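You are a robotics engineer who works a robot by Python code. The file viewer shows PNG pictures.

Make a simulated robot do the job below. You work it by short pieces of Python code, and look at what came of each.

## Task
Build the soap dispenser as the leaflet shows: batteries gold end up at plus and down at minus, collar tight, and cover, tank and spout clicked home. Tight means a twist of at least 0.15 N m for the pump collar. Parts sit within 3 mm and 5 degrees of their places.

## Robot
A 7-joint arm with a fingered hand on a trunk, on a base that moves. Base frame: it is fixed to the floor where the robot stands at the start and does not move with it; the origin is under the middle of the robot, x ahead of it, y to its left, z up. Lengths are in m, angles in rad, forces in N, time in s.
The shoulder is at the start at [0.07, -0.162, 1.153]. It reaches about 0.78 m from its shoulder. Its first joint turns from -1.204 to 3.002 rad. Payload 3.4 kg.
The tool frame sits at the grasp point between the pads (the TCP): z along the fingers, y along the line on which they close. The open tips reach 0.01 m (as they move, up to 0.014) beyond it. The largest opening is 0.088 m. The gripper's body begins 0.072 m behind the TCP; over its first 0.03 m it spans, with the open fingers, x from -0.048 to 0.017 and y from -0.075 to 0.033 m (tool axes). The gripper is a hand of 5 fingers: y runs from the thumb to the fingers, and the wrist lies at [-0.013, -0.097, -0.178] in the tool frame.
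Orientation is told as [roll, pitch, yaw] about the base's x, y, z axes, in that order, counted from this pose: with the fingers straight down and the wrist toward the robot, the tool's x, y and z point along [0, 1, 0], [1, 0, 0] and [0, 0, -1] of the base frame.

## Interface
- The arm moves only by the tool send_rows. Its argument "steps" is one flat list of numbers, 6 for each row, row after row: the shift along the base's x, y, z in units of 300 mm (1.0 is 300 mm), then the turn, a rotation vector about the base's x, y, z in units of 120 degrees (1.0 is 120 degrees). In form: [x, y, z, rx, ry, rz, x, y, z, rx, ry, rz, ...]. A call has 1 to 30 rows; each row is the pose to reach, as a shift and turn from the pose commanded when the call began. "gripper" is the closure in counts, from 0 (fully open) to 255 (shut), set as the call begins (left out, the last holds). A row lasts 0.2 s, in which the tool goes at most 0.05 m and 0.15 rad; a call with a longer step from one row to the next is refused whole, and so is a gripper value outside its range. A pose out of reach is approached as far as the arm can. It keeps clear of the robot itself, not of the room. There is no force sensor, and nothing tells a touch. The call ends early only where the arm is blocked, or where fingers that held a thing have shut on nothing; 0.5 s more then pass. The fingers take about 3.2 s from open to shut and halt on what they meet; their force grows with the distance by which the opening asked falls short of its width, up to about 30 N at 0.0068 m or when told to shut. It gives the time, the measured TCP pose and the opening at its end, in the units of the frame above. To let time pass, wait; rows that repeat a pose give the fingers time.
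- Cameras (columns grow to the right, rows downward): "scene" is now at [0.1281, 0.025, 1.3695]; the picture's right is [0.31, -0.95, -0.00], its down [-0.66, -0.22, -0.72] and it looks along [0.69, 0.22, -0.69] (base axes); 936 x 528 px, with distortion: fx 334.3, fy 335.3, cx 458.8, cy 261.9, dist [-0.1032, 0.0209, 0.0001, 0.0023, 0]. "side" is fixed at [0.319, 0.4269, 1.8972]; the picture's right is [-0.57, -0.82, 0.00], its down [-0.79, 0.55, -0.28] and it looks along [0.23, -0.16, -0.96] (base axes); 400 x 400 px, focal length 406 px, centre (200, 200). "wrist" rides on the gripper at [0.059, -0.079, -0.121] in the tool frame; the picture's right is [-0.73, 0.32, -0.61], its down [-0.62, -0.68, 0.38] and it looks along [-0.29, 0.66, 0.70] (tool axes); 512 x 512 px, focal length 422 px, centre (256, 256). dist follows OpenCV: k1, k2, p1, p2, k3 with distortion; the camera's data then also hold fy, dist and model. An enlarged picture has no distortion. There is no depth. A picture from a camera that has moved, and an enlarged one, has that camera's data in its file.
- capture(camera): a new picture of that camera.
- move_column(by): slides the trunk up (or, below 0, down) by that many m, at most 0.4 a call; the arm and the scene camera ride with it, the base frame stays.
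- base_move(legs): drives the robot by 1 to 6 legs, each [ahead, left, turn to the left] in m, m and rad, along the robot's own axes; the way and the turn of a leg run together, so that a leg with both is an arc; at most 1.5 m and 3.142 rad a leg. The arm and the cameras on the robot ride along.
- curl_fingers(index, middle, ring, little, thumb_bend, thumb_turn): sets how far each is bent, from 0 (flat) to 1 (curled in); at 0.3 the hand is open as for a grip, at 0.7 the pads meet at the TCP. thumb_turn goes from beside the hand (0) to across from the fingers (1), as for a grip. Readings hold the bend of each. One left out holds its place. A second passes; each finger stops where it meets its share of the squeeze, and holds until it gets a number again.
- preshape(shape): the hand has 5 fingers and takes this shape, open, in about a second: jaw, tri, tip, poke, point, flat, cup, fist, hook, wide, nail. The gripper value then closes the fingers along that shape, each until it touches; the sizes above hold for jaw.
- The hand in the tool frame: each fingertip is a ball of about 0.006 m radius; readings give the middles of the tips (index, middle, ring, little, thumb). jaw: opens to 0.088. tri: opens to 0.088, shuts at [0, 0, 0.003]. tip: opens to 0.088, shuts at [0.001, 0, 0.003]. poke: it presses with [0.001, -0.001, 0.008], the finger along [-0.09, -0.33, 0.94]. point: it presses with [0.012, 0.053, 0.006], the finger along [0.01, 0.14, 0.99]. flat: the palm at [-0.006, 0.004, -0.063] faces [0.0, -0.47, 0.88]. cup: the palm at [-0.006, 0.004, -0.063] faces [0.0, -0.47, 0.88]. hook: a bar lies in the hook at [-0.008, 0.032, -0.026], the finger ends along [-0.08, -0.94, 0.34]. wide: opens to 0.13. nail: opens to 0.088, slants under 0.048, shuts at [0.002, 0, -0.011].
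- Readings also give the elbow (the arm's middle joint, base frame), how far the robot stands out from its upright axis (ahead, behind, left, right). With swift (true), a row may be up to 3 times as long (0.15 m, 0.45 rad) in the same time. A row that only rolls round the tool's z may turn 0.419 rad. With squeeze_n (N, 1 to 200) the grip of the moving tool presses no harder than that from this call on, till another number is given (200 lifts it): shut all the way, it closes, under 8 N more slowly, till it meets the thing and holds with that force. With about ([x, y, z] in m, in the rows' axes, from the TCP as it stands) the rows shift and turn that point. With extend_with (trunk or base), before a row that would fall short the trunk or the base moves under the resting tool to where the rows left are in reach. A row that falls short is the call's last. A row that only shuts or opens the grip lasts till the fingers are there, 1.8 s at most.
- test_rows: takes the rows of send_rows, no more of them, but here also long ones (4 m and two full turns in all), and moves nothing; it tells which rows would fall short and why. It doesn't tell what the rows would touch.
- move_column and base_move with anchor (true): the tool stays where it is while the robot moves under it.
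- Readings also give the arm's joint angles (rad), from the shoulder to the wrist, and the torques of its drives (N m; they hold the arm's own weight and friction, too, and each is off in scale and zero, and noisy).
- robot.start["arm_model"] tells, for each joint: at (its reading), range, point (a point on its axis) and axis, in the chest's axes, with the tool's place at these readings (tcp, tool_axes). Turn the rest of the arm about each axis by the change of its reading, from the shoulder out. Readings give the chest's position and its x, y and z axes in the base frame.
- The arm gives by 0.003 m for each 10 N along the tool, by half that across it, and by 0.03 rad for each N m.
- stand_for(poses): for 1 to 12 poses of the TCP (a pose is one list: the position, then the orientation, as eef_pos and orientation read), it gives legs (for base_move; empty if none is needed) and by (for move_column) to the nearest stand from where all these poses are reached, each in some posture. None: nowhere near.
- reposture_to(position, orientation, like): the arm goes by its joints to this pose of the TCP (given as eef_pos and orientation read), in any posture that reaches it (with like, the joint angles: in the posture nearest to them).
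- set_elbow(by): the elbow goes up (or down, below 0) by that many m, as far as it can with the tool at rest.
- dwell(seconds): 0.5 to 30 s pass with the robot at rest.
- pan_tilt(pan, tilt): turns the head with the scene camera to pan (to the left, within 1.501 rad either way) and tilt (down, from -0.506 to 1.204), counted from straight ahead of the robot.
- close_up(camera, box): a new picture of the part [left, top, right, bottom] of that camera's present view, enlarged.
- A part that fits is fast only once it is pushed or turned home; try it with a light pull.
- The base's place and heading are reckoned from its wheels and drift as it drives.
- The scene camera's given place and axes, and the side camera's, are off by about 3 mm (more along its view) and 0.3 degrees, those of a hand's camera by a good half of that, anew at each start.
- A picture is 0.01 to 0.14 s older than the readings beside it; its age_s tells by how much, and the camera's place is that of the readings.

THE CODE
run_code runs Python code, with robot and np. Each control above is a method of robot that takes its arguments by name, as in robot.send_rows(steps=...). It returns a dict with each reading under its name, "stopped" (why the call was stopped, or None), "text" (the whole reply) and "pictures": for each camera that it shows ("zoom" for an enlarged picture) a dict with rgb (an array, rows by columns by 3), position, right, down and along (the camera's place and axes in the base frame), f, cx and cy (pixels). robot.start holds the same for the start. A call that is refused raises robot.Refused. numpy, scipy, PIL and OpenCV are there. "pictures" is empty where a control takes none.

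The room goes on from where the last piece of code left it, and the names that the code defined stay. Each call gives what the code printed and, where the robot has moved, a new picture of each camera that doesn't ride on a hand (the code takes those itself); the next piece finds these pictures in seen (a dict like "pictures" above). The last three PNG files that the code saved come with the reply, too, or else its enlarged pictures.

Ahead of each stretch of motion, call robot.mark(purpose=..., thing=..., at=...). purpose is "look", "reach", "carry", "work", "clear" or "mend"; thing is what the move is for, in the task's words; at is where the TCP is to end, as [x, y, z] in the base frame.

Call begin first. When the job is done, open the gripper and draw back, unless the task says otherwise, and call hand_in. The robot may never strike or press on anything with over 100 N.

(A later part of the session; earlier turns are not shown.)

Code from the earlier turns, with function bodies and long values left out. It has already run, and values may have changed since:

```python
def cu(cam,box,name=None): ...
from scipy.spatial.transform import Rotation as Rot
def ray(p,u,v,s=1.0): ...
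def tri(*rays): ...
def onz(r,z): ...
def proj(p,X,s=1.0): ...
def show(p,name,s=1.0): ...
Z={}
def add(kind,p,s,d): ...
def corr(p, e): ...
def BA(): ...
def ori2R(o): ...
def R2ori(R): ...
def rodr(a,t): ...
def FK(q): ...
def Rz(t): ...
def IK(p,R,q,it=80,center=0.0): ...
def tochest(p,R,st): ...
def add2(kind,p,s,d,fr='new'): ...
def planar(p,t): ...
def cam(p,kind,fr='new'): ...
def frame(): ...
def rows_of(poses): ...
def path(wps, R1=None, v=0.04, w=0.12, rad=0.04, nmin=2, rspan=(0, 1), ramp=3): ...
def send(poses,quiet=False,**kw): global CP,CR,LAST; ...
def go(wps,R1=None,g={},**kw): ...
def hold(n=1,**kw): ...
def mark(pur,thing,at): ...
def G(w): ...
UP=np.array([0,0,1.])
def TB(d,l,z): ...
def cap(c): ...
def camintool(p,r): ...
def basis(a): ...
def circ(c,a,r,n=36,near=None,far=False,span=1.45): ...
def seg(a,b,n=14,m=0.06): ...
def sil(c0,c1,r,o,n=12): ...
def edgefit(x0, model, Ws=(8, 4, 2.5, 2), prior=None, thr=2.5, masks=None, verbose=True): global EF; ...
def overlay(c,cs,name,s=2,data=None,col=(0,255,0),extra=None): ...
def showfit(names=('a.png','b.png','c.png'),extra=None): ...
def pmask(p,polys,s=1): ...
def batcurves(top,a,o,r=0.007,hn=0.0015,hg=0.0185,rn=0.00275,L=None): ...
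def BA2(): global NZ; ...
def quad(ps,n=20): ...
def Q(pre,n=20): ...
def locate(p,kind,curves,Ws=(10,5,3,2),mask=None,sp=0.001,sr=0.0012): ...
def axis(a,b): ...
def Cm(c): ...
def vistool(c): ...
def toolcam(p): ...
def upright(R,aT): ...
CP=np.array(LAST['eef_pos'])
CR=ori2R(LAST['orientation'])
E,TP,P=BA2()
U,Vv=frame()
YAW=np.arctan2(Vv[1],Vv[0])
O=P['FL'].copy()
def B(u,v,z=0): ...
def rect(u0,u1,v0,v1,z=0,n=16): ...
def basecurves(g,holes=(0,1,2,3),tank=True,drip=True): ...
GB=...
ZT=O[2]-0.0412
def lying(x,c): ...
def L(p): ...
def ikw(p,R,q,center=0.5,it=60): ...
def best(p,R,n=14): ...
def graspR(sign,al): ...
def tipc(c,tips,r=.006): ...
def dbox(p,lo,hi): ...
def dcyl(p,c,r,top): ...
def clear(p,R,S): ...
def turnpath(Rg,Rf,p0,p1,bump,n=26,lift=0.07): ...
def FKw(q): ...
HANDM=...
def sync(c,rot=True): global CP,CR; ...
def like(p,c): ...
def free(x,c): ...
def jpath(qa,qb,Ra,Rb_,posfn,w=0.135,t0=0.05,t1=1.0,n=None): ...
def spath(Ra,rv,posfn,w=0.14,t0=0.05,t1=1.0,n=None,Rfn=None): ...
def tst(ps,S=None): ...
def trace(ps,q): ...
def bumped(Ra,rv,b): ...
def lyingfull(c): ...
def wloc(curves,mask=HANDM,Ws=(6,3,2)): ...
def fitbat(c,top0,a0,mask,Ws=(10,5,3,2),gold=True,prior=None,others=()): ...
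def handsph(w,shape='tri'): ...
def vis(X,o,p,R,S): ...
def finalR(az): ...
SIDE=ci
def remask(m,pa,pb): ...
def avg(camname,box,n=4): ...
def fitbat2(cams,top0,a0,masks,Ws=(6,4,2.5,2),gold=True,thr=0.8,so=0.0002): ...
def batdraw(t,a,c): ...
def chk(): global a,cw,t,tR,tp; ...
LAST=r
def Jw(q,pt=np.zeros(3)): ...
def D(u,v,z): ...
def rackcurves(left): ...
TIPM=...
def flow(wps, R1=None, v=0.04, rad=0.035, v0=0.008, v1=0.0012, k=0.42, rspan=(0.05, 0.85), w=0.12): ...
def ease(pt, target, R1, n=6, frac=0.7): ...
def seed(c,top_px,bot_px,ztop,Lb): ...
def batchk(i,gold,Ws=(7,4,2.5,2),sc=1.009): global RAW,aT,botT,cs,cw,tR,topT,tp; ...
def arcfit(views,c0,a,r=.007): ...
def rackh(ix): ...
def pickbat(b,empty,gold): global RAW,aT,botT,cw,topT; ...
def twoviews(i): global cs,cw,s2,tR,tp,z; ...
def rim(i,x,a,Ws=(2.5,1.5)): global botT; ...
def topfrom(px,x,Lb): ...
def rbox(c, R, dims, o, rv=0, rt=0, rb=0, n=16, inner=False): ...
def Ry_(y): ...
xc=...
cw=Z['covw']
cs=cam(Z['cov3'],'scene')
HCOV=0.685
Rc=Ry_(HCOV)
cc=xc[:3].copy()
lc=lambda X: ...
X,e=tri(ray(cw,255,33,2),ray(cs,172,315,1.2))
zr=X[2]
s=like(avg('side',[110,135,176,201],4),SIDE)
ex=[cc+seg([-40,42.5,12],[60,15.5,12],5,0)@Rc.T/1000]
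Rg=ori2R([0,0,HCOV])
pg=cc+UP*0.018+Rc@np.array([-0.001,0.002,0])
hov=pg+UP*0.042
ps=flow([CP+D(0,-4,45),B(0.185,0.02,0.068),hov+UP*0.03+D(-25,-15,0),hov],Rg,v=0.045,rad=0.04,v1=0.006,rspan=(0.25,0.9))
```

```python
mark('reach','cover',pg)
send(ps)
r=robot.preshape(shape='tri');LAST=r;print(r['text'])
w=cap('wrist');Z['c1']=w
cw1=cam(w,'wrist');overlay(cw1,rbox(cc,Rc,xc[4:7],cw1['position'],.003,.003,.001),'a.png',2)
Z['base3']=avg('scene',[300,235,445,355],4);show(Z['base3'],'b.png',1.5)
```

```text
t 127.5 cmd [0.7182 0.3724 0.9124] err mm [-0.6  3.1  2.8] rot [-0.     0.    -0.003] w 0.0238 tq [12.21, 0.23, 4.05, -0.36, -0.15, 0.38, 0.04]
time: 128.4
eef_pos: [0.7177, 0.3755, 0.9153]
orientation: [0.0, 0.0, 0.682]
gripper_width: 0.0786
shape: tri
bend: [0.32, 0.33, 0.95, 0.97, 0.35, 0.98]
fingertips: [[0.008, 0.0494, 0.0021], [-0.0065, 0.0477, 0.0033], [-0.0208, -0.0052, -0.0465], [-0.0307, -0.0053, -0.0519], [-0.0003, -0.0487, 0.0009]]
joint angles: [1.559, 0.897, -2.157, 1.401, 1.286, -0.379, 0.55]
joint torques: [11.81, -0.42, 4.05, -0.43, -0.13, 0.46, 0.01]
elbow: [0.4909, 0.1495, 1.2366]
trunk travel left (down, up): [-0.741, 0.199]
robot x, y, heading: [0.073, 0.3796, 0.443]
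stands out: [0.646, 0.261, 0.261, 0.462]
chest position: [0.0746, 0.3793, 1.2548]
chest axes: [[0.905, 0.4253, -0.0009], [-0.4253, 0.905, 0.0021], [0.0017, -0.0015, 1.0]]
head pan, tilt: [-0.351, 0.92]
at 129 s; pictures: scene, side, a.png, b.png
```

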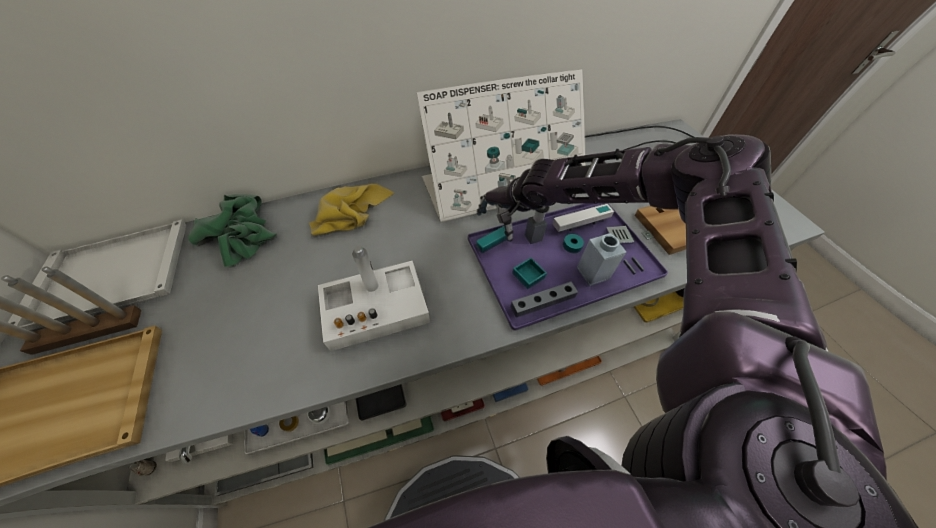

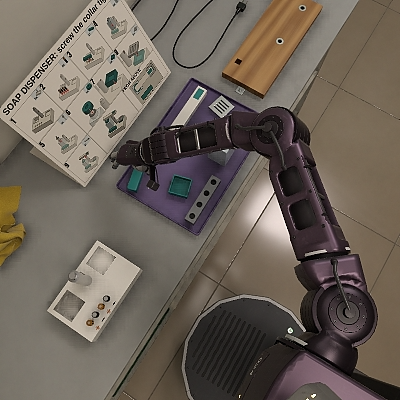

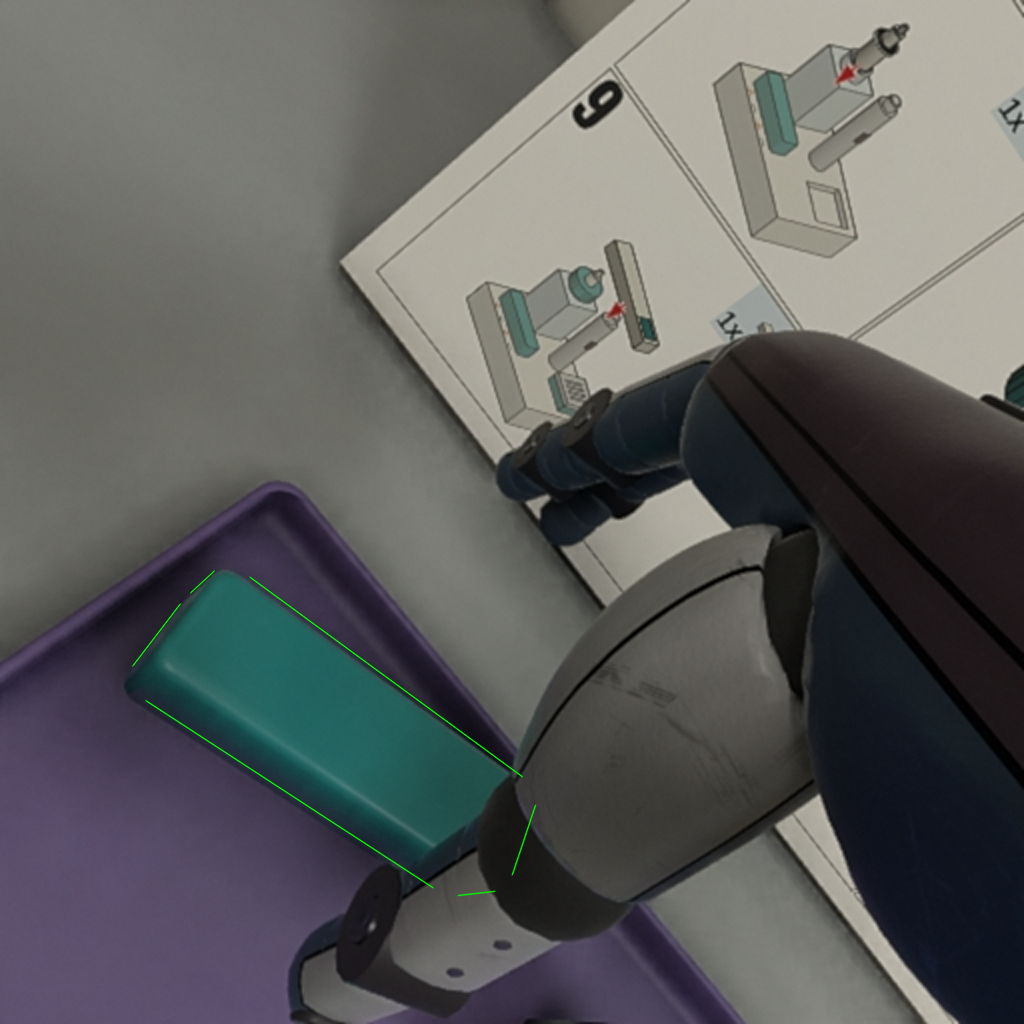

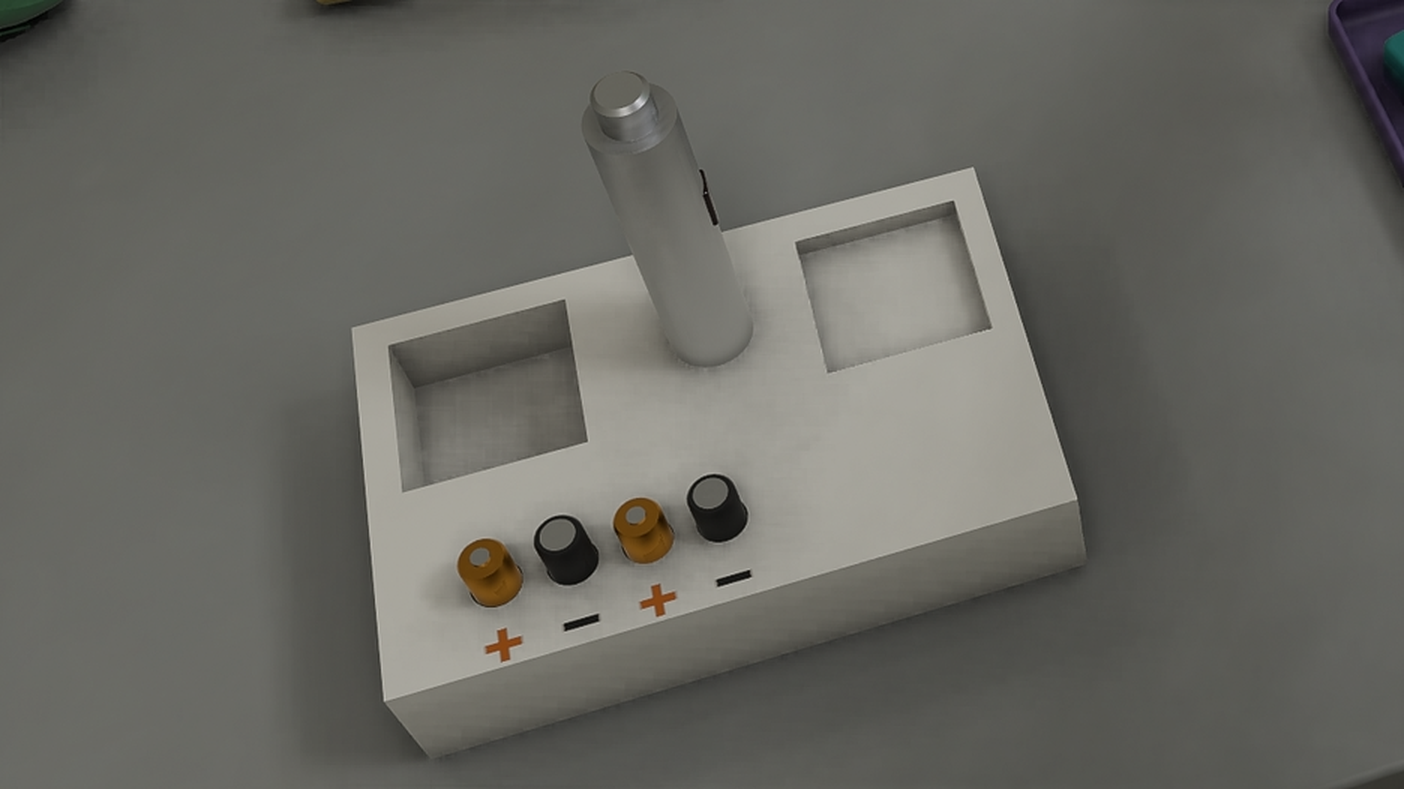

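```python
Z['tank4']=avg('scene',[555,215,655,290],4);Z['drip4']=avg('scene',[495,250,585,320],4);Z['spout4']=avg('scene',[545,195,645,255],4)
Z['side4']=like(avg('side',[140,75,260,195],4),SIDE);Z['sideb4']=like(avg('side',[40,232,150,342],4),SIDE);Z['sided4']=like(avg('side',[155,160,225,230],4),SIDE)
show(Z['tank4'],'a.png',1.5);show(Z['spout4'],'b.png',1.5)
OPENM=[[(270,1024),(290,920),(380,850),(470,800),(520,730),(600,590),(480,480),(600,380),(740,320),(850,330),(1024,390),(1024,1024),(930,1024),(800,820),(600,950),(420,1024)]]
c=wloc(lambda c:rbox(cc,Rc,xc[4:7],c['position'],.003,.003,.001),mask=OPENM,Ws=(8,4,2));showfit(['c.png'])
tp,tR=vistool(c);print(lc(tp),lc(CP),Rot.from_matrix(tR@CR.T).as_rotvec())
```

```text
edgefit n [58] med 0.08 sd [0.37 0.25 0.72 1.17 1.17 1.17]
 loc wrist [ 0.  -0.8  1.3  0.3  0.1  0.1]
 vis-cmd [0.3 0.9 1.4]  vis-read (tool) [-2.1 -0.8  1.5]
[-1.6  2.8 61.4] [-1.  2. 60.] [-0.0011  0.0015 -0.0047]
at 129 s; pictures: a.png, b.png, c.png
```

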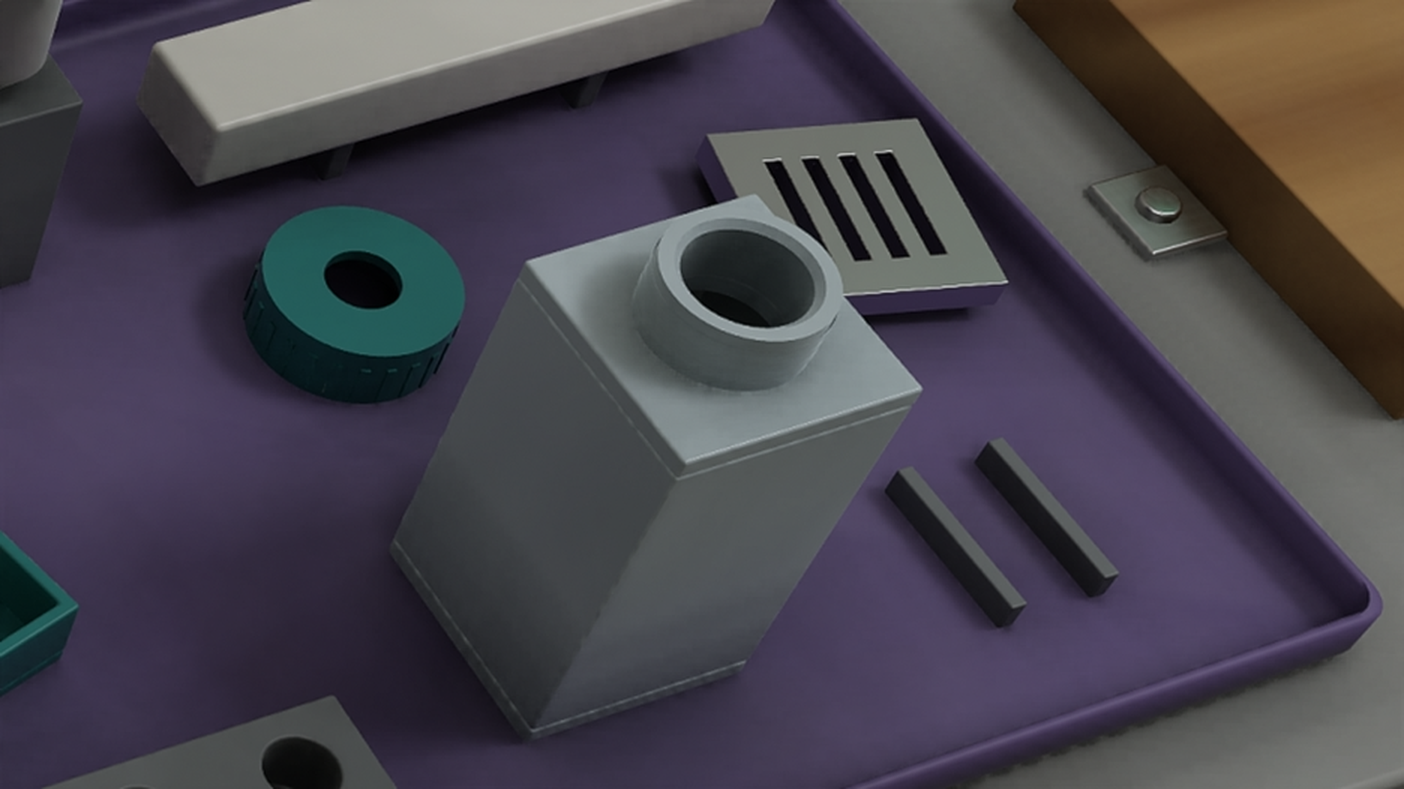

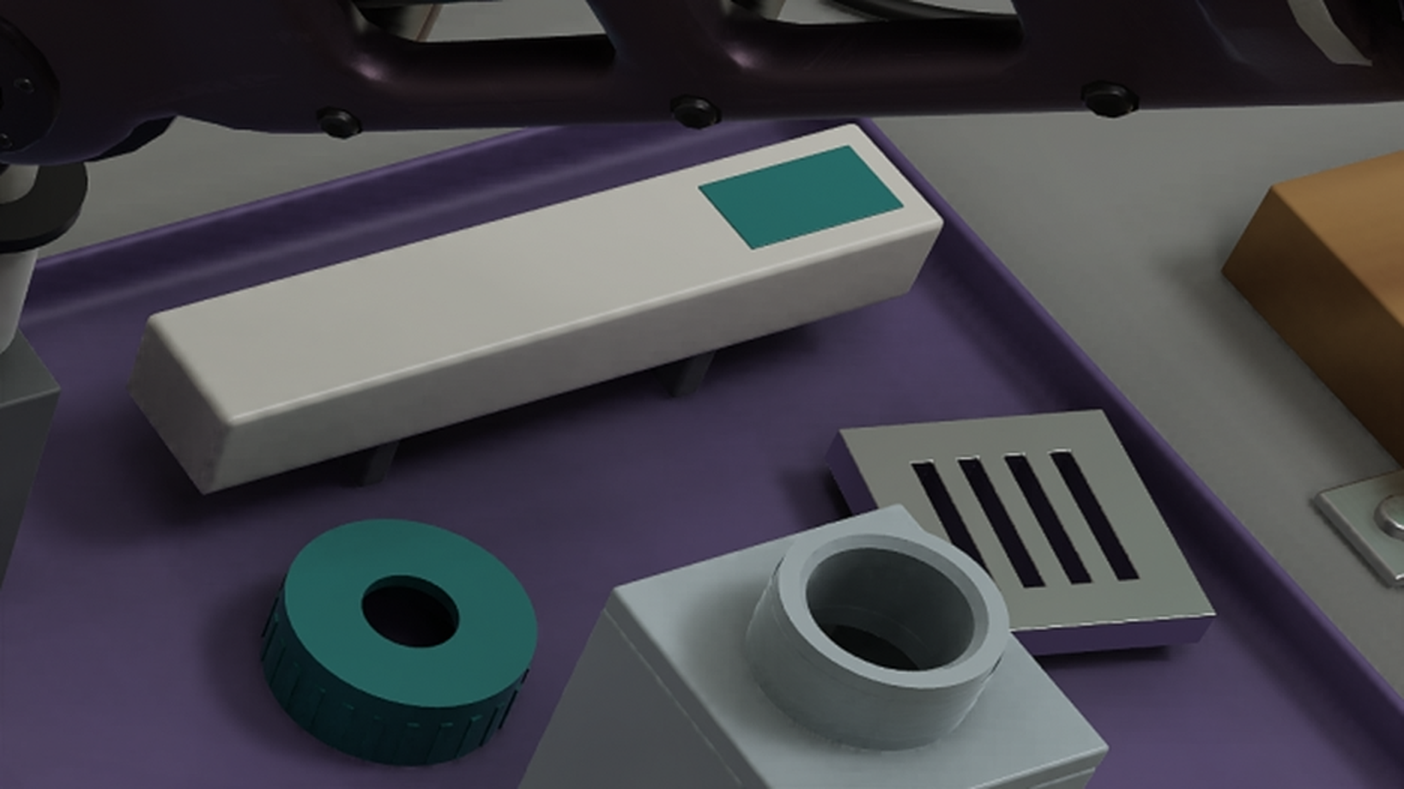

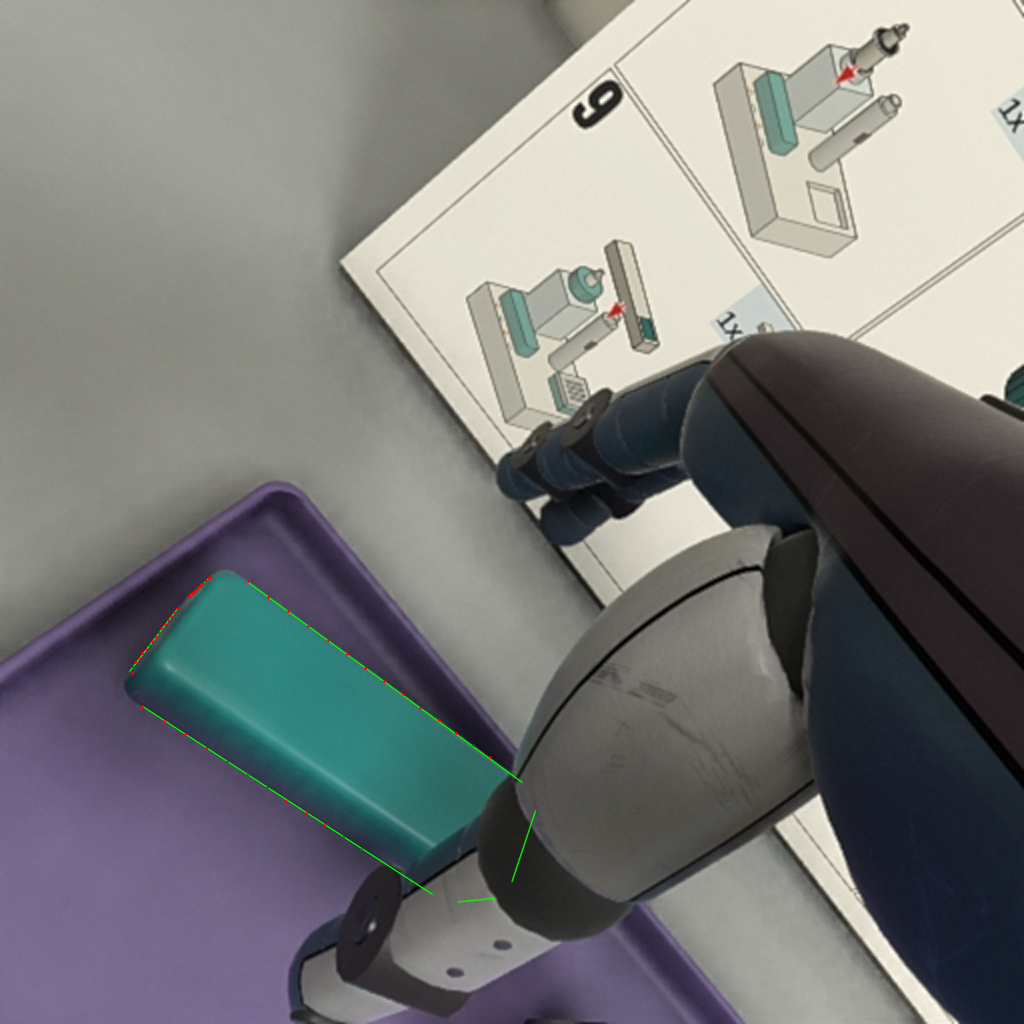

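```python
sync(c)
tgt=cc+Rc@np.array([-0.001,0.002,0.0172])
ps=[(CP+(tgt-CP)*s,Rg) for s in [.03,.09,.16,.24,.32,.40,.48,.57,.67,.78,.89,.97,1]]
r=send(ps,gripper=G(0.034),squeeze_n=12);print(r['fingertips'],r['bend'])
c=wloc(lambda c:rbox(cc,Rc,xc[4:7],c['position'],.003,.003,.001),mask=HANDM,Ws=(8,4,2));showfit(['a.png'])
tp,tR=vistool(c);print(lc(tp))
show(cu('scene',[460,200,540,260]),'b.png',1.2)
```

```text
sync mm [0.3 0.9 1.4] [-0.0011  0.0015 -0.0047]
t 131.5 cmd [0.7182 0.3724 0.8696] err mm [-0.4  1.2  1. ] rot [ 0.     0.    -0.003] w 0.0345 tq [11.24, 0.22, 3.77, -0.54, -0.18, 0.45, 0.05]
[[0.0064, 0.0228, 0.0031], [-0.0069, 0.0223, 0.0022], [-0.0208, -0.0052, -0.0465], [-0.0307, -0.0053, -0.0519], [-0.0001, -0.0241, 0.0013]] [0.54, 0.55, 0.95, 0.97, 0.54, 1.0]
edgefit n [40] med 0.19 sd [0.31 0.22 0.89 1.18 1.18 1.19]
 loc wrist [ 0.9 -0.3  0.8  0.1  0.2 -0.1]
 vis-cmd [-0.  -0.5  0.8]  vis-read (tool) [-1.5 -0.8  0.3]
[-0.6  1.7 18. ]
at 132 s; pictures: scene, side, a.png, b.png
```

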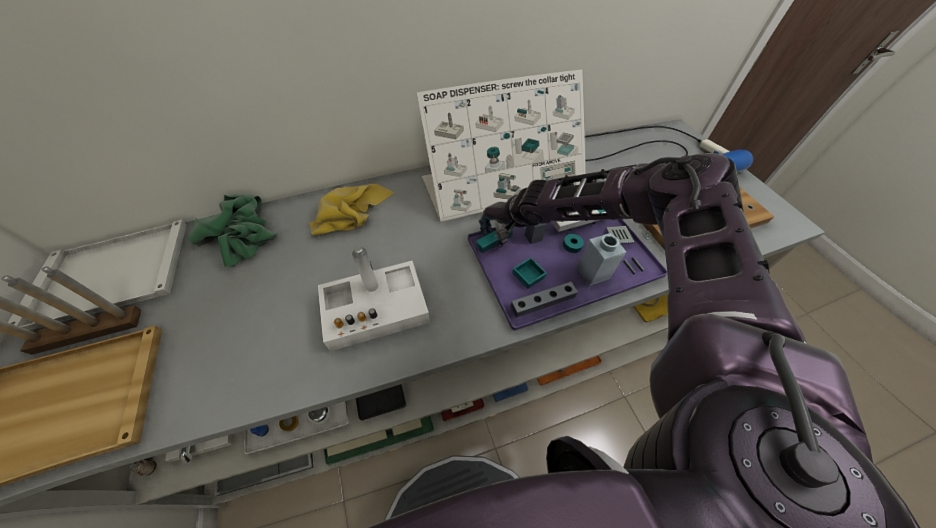

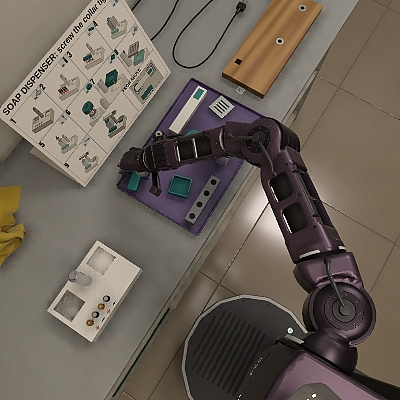

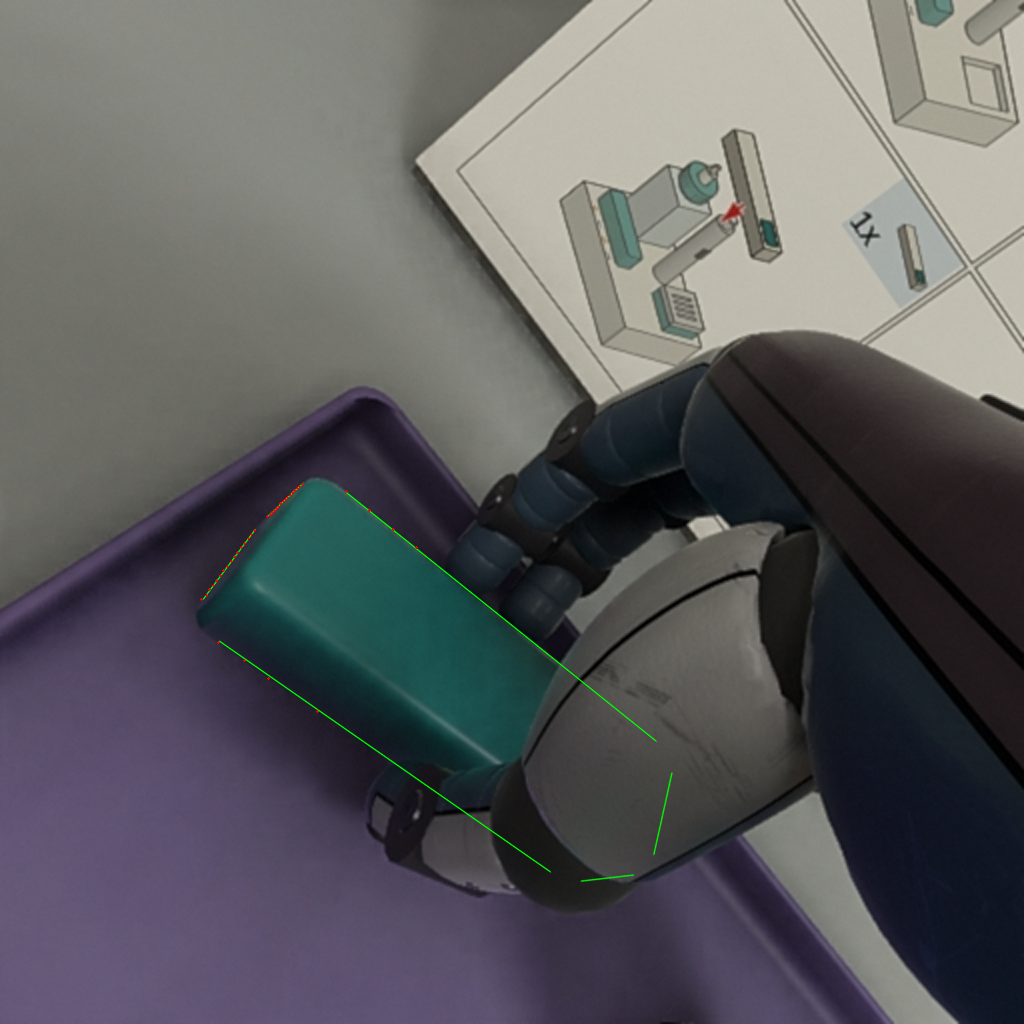

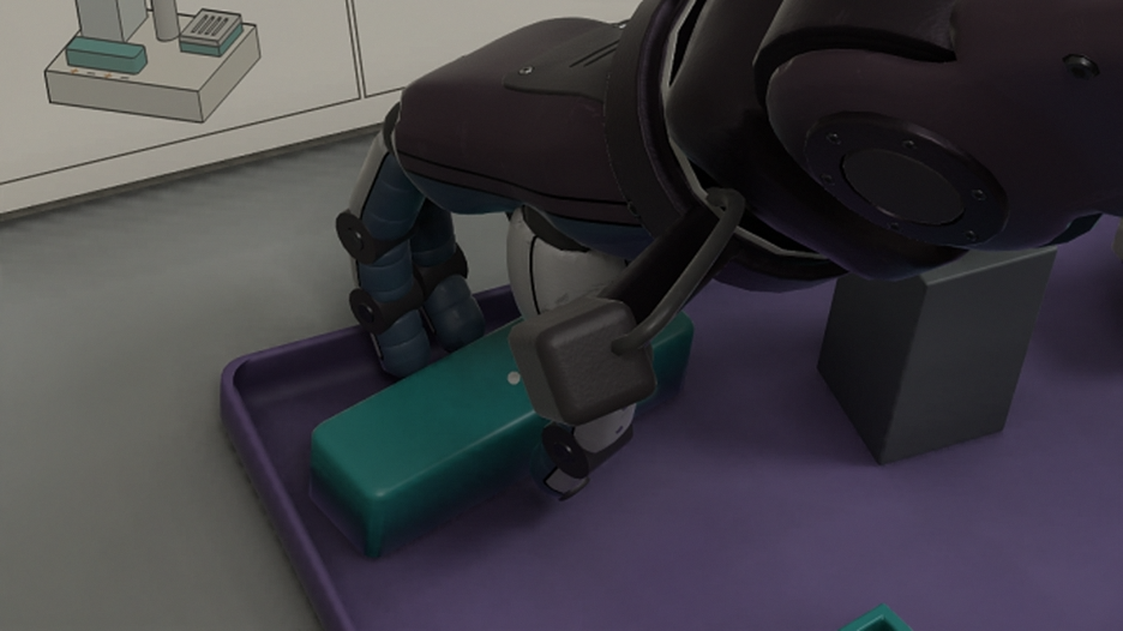

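```python
Z['cpre']=c;cpreT=(tR.T@(cc-tp),tR.T@Rc)
r=hold(2,gripper=G(0.019),squeeze_n=12);print(r['fingertips'],r['bend'])
w=toolcam(cap('wrist'))
def pose6(x,c0,R0): return c0+x[:3],Rot.from_rotvec(x[3:6]*20).as_matrix()@R0
def covc(c_,R_,o): return rbox(c_,R_,xc[4:7],o,.003,.003,.001,n=30)
COVM=[[(350,790),(385,750),(520,750),(550,650),(440,570),(480,470),(560,390),(740,320),(850,330),(1024,390),(1024,1024),(930,1024),(800,820),(600,930),(380,880)]]
x=edgefit(np.zeros(6),lambda x:[(w,covc(*pose6(x,*cpreT),w['position']))],Ws=(10,5,3,2),prior=lambda x:x/0.002,masks=[pmask(w,COVM,2)],thr=1.5);showfit(['a.png'])
print(x[:3]*1000,x[3:]*20,cpreT[0])
```

```text
t 133.0 cmd [0.7182 0.3724 0.8696] err mm [-0.3  1.5  0.7] rot [ 0.     0.    -0.003] w 0.0221 tq [11.89, 0.82, 3.53, -0.59, -0.11, 0.46, 0.01]
[[0.0073, 0.016, 0.0036], [-0.0069, 0.0166, 0.0026], [-0.0214, -0.0057, -0.0525], [-0.03, -0.0062, -0.0572], [-0.0004, -0.0171, 0.0029]] [0.61, 0.61, 0.99, 1.0, 0.6, 1.0]
edgefit n [79] med 0.08 sd [0.11 0.43 0.93 1.73 0.5  0.46]
[ 0.0485 -0.1495 -1.5663] [ 0.0159 -0.002  -0.011 ] [-0.0006 -0.0017  0.018 ]
at 133 s; pictures: scene, side, a.png
```

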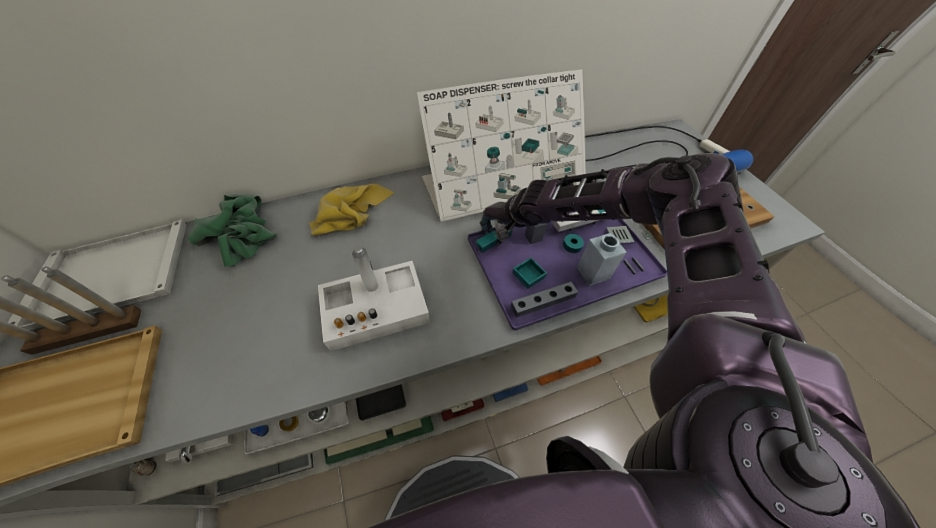

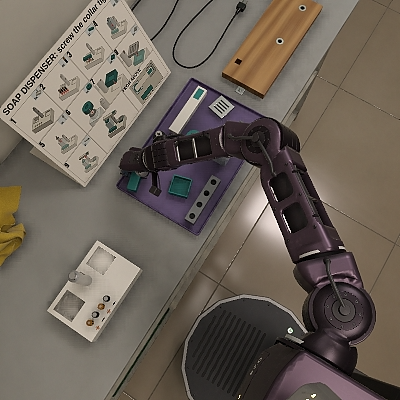

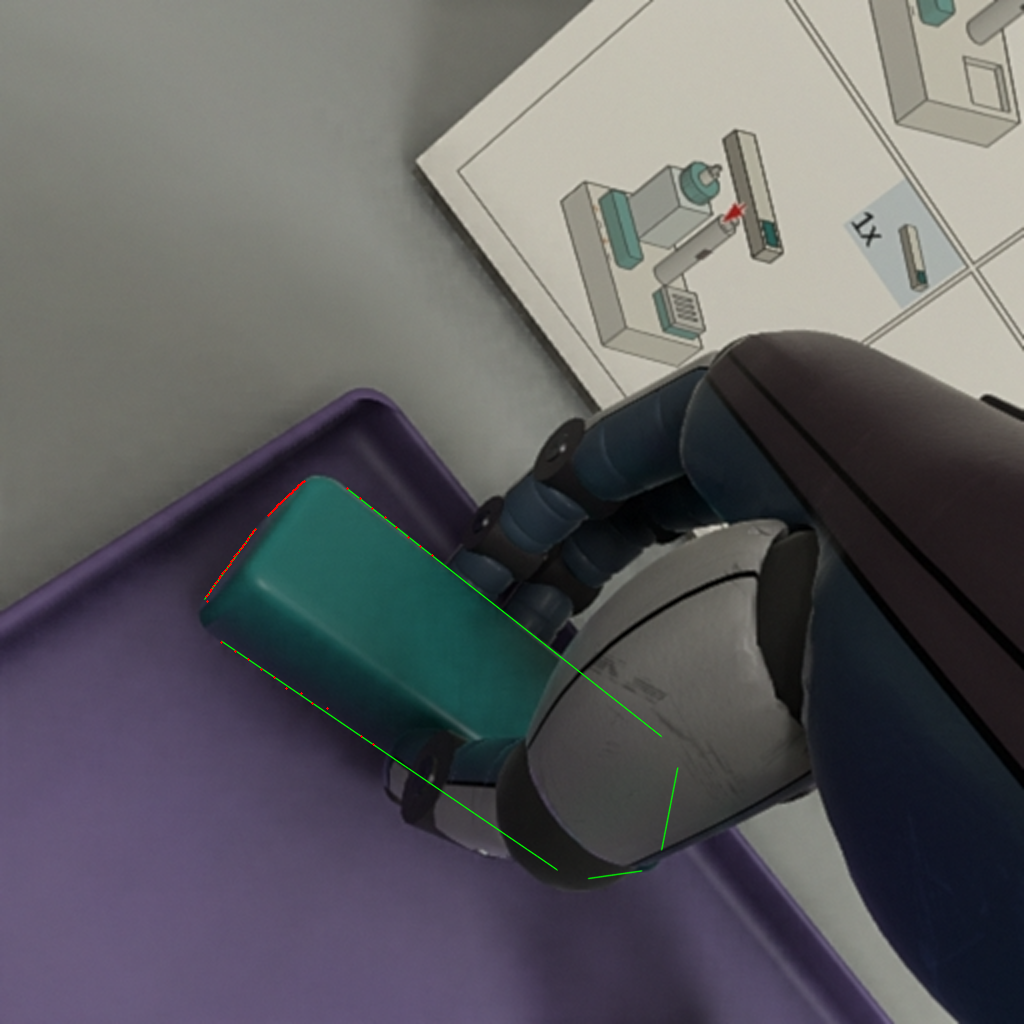

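```python
cT,RT=pose6(x*np.array([1,1,.6,.5,1,1]),*cpreT)
RB=Ry_(YAW);print(np.abs(RB-np.stack([U,Vv,UP],1)).max())
CC=B(GB[12]+1.5*GB[13],GB[14]);print(L(CC))
R1=RB@RT.T;p1=CC+UP*0.026-R1@cT-np.array([.0005,.001,0])
ps=flow([CP+D(-3,-3,75),B(0.20,0.016,0.062),p1+D(0,-3,18),p1],R1,v=0.04,rad=[0.045,0.05,0.02],v1=0.003,rspan=(0.12,0.7))
tst(ps,handsph(.026,'tri'))
print([L(p+R@cT).round(0).tolist() for p,R in ps])
mark('carry','cover',CC-R1@cT)
r=send(ps);print(r['fingertips'])
w=cap('wrist');show(w,'a.png',2);show(cu('scene',[300,270,410,355]),'b.png',1.3)
```

```text
0.0
[66.844  26.9942  0.    ]
18 every row is in reach [(17.0, 9), (31.9, 9), (18.1, 22)]
[[403.0, 154.0, -30.0], [403.0, 154.0, -17.0], [401.0, 153.0, 3.0], [387.0, 143.0, 30.0], [356.0, 121.0, 39.0], [323.0, 98.0, 40.0], [290.0, 76.0, 41.0], [257.0, 53.0, 43.0], [223.0, 32.0, 44.0], [185.0, 19.0, 45.0], [145.0, 18.0, 45.0], [108.0, 20.0, 44.0], [86.0, 22.0, 44.0], [74.0, 23.0, 41.0], [69.0, 24.0, 36.0], [68.0, 25.0, 32.0], [68.0, 26.0, 29.0], [68.0, 26.0, 26.0]]
t 137.6 cmd [0.4678 0.6298 0.9338] err mm [-0.8  1.9  1. ] rot [0.001 0.    0.001] w 0.0222 tq [11.69, 0.38, 3.67, 0.08, -0.5, -0.19, 0.02]
[[0.0073, 0.016, 0.0036], [-0.0069, 0.0166, 0.0026], [-0.021, -0.0041, -0.0547], [-0.0305, -0.0046, -0.0596], [-0.0004, -0.0171, 0.0029]]
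at 138 s; pictures: scene, side, a.png, b.png
```

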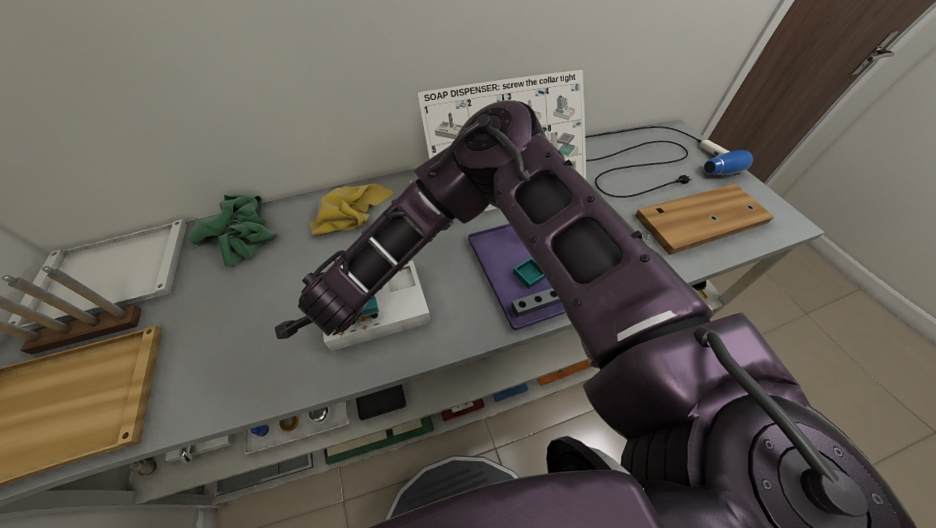

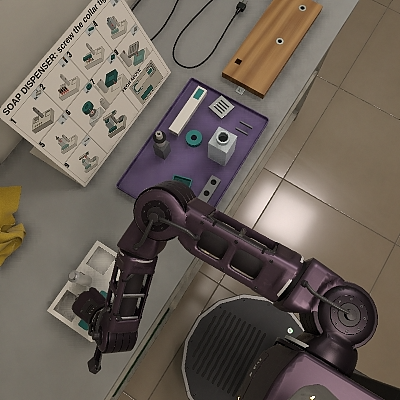

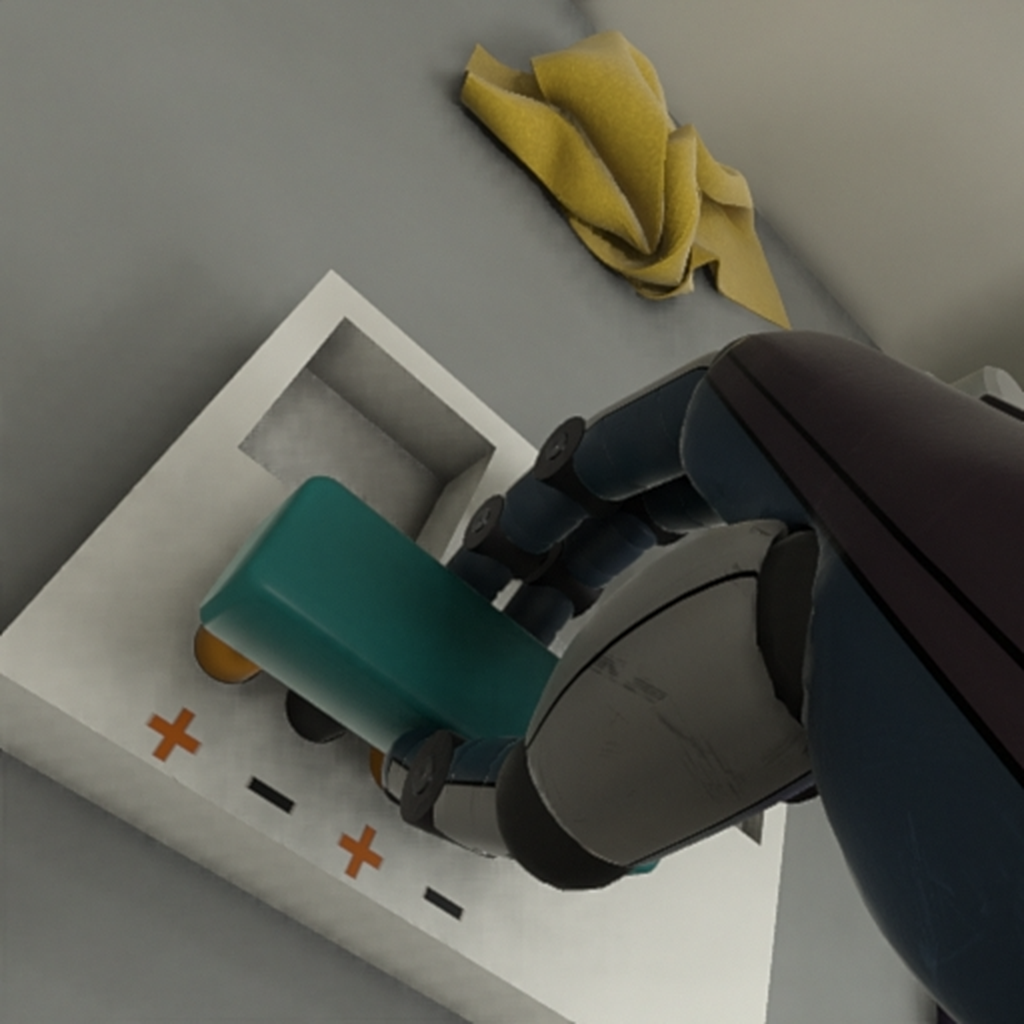

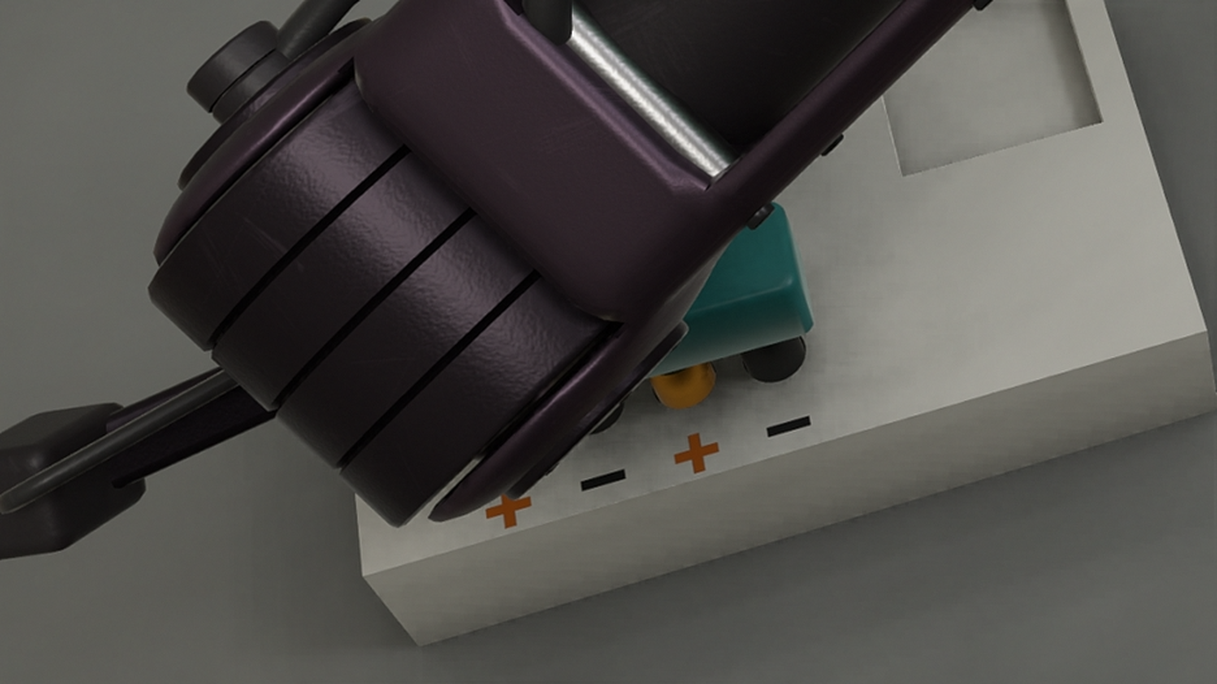

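```python
b3=Z['base3']
mb=pmask(b3,[[(575,60),(690,60),(760,330),(720,375),(660,360)]],1.5)
b3=locate(b3,'scene',basecurves(GB,holes=()),mask=mb);Z['base3']=b3
def marks(m):
    out=[]
    for i in range(4):
        u=m[0]+i*GB[13];v=m[1];a=m[2];b=m[3]
        if i%2: out+=rect(u-a,u+a,v-b,v+b,z=0.0003,n=6)
        else:
            for s in (1,-1):
                out+=[seg(B(u+s*a,v-b,.0003),B(u+s*a,v+b,.0003),3,.25),seg(B(u-b,v+s*a,.0003),B(u+b,v+s*a,.0003),3,.25)]
                for t in (1,-1): out+=[seg(B(u+s*b,v+t*b,.0003),B(u+s*a,v+t*b,.0003),3,.25),seg(B(u+s*b,v+t*b,.0003),B(u+s*b,v+t*a,.0003),3,.25)]
    return out
print(L(onz(ray(b3,504,644,1.5),O[2])),L(onz(ray(b3,733,578,1.5),O[2])))
l0=L(onz(ray(b3,504,644,1.5),O[2]))/1000
MK=edgefit([l0[0],l0[1],.005,.0014],lambda m:[(b3,marks(m))],Ws=(3,2,1.5));print(MK)
BC=basecurves(GB,holes=())+marks(MK)
covpoly=[(185,610),(315,465),(345,475),(570,650),(400,770),(190,690)]
c=wloc(BC,mask=COVM+[covpoly]);showfit(['a.png'])
sp=avg('scene',[300,270,410,355],3)
armp=[(0,380),(150,250),(170,60),(330,0),(1000,0),(780,215),(690,300),(695,340),(630,430),(520,500),(400,535),(0,600)]
cs=locate(sp,'scene',BC,mask=pmask(sp,[armp,[(640,380),(770,190),(800,200),(825,340),(800,390)]],1.3));showfit(['b.png'])
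tp,tR=vistool(c);c0,R0=tp+tR@cT,tR@RT
print('pred',L(c0),Rot.from_matrix(RB.T@R0).as_rotvec())
def mod(x):
    c_,R_=pose6(x,c0,R0);d=xc[4:7]+x[6:9]
    return [(k,rbox(c_,R_,d,k['position'],.003,.003,.0005,n=30)) for k in (c,cs)]
x=edgefit(np.zeros(9),mod,Ws=(8,4,2,2),prior=lambda x:x/0.001,masks=[pmask(c,COVM,2),pmask(cs,[armp],1.3)]);showfit(['a.png','b.png'],extra=BC)
c1,R1=pose6(x,c0,R0);print(L(c1),Rot.from_matrix(RB.T@R1).as_rotvec(),(xc[4:7]+x[6:9])*1000)
```

```text
edgefit n [280] med 0.0 sd [0.57 0.54 0.32 0.78 0.85 0.56]
 loc scene [-0.1  0.1 -0.1 -0.2  0.   0.3]
[33.7914  6.9436  0.    ] [99.6537  6.8491  0.    ]
edgefit n [120] med 0.01 sd [0.06 0.07 0.07 0.05]
[0.0338 0.0065 0.0049 0.0012]
edgefit n [239] med 0.19 sd [0.22 0.19 0.13 0.91 0.95 0.75]
 loc wrist [0.2 0.2 0.5 0.  0.5 0.1]
 vis-cmd [ 0.3  1.1 -0.1]  vis-read (tool) [-1.2  0.7  1. ]
edgefit n [213] med 0.0 sd [0.6  0.6  0.33 0.89 0.88 0.59]
 loc scene [-0.1  0.1 -0.1 -0.4  0.1  0.8]
pred [66.6763 26.8534 25.9368] [ 0.0011 -0.0002 -0.0006]
edgefit n [81, 65] med 0.36 sd [0.49 0.21 0.8  0.73 0.93 0.36 0.19 0.48 0.68]
[67.2695 27.4986 26.3446] [ 0.003  -0.0026 -0.0051] [89.9092 26.7659 21.696 ]
at 138 s; pictures: a.png, b.png
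```

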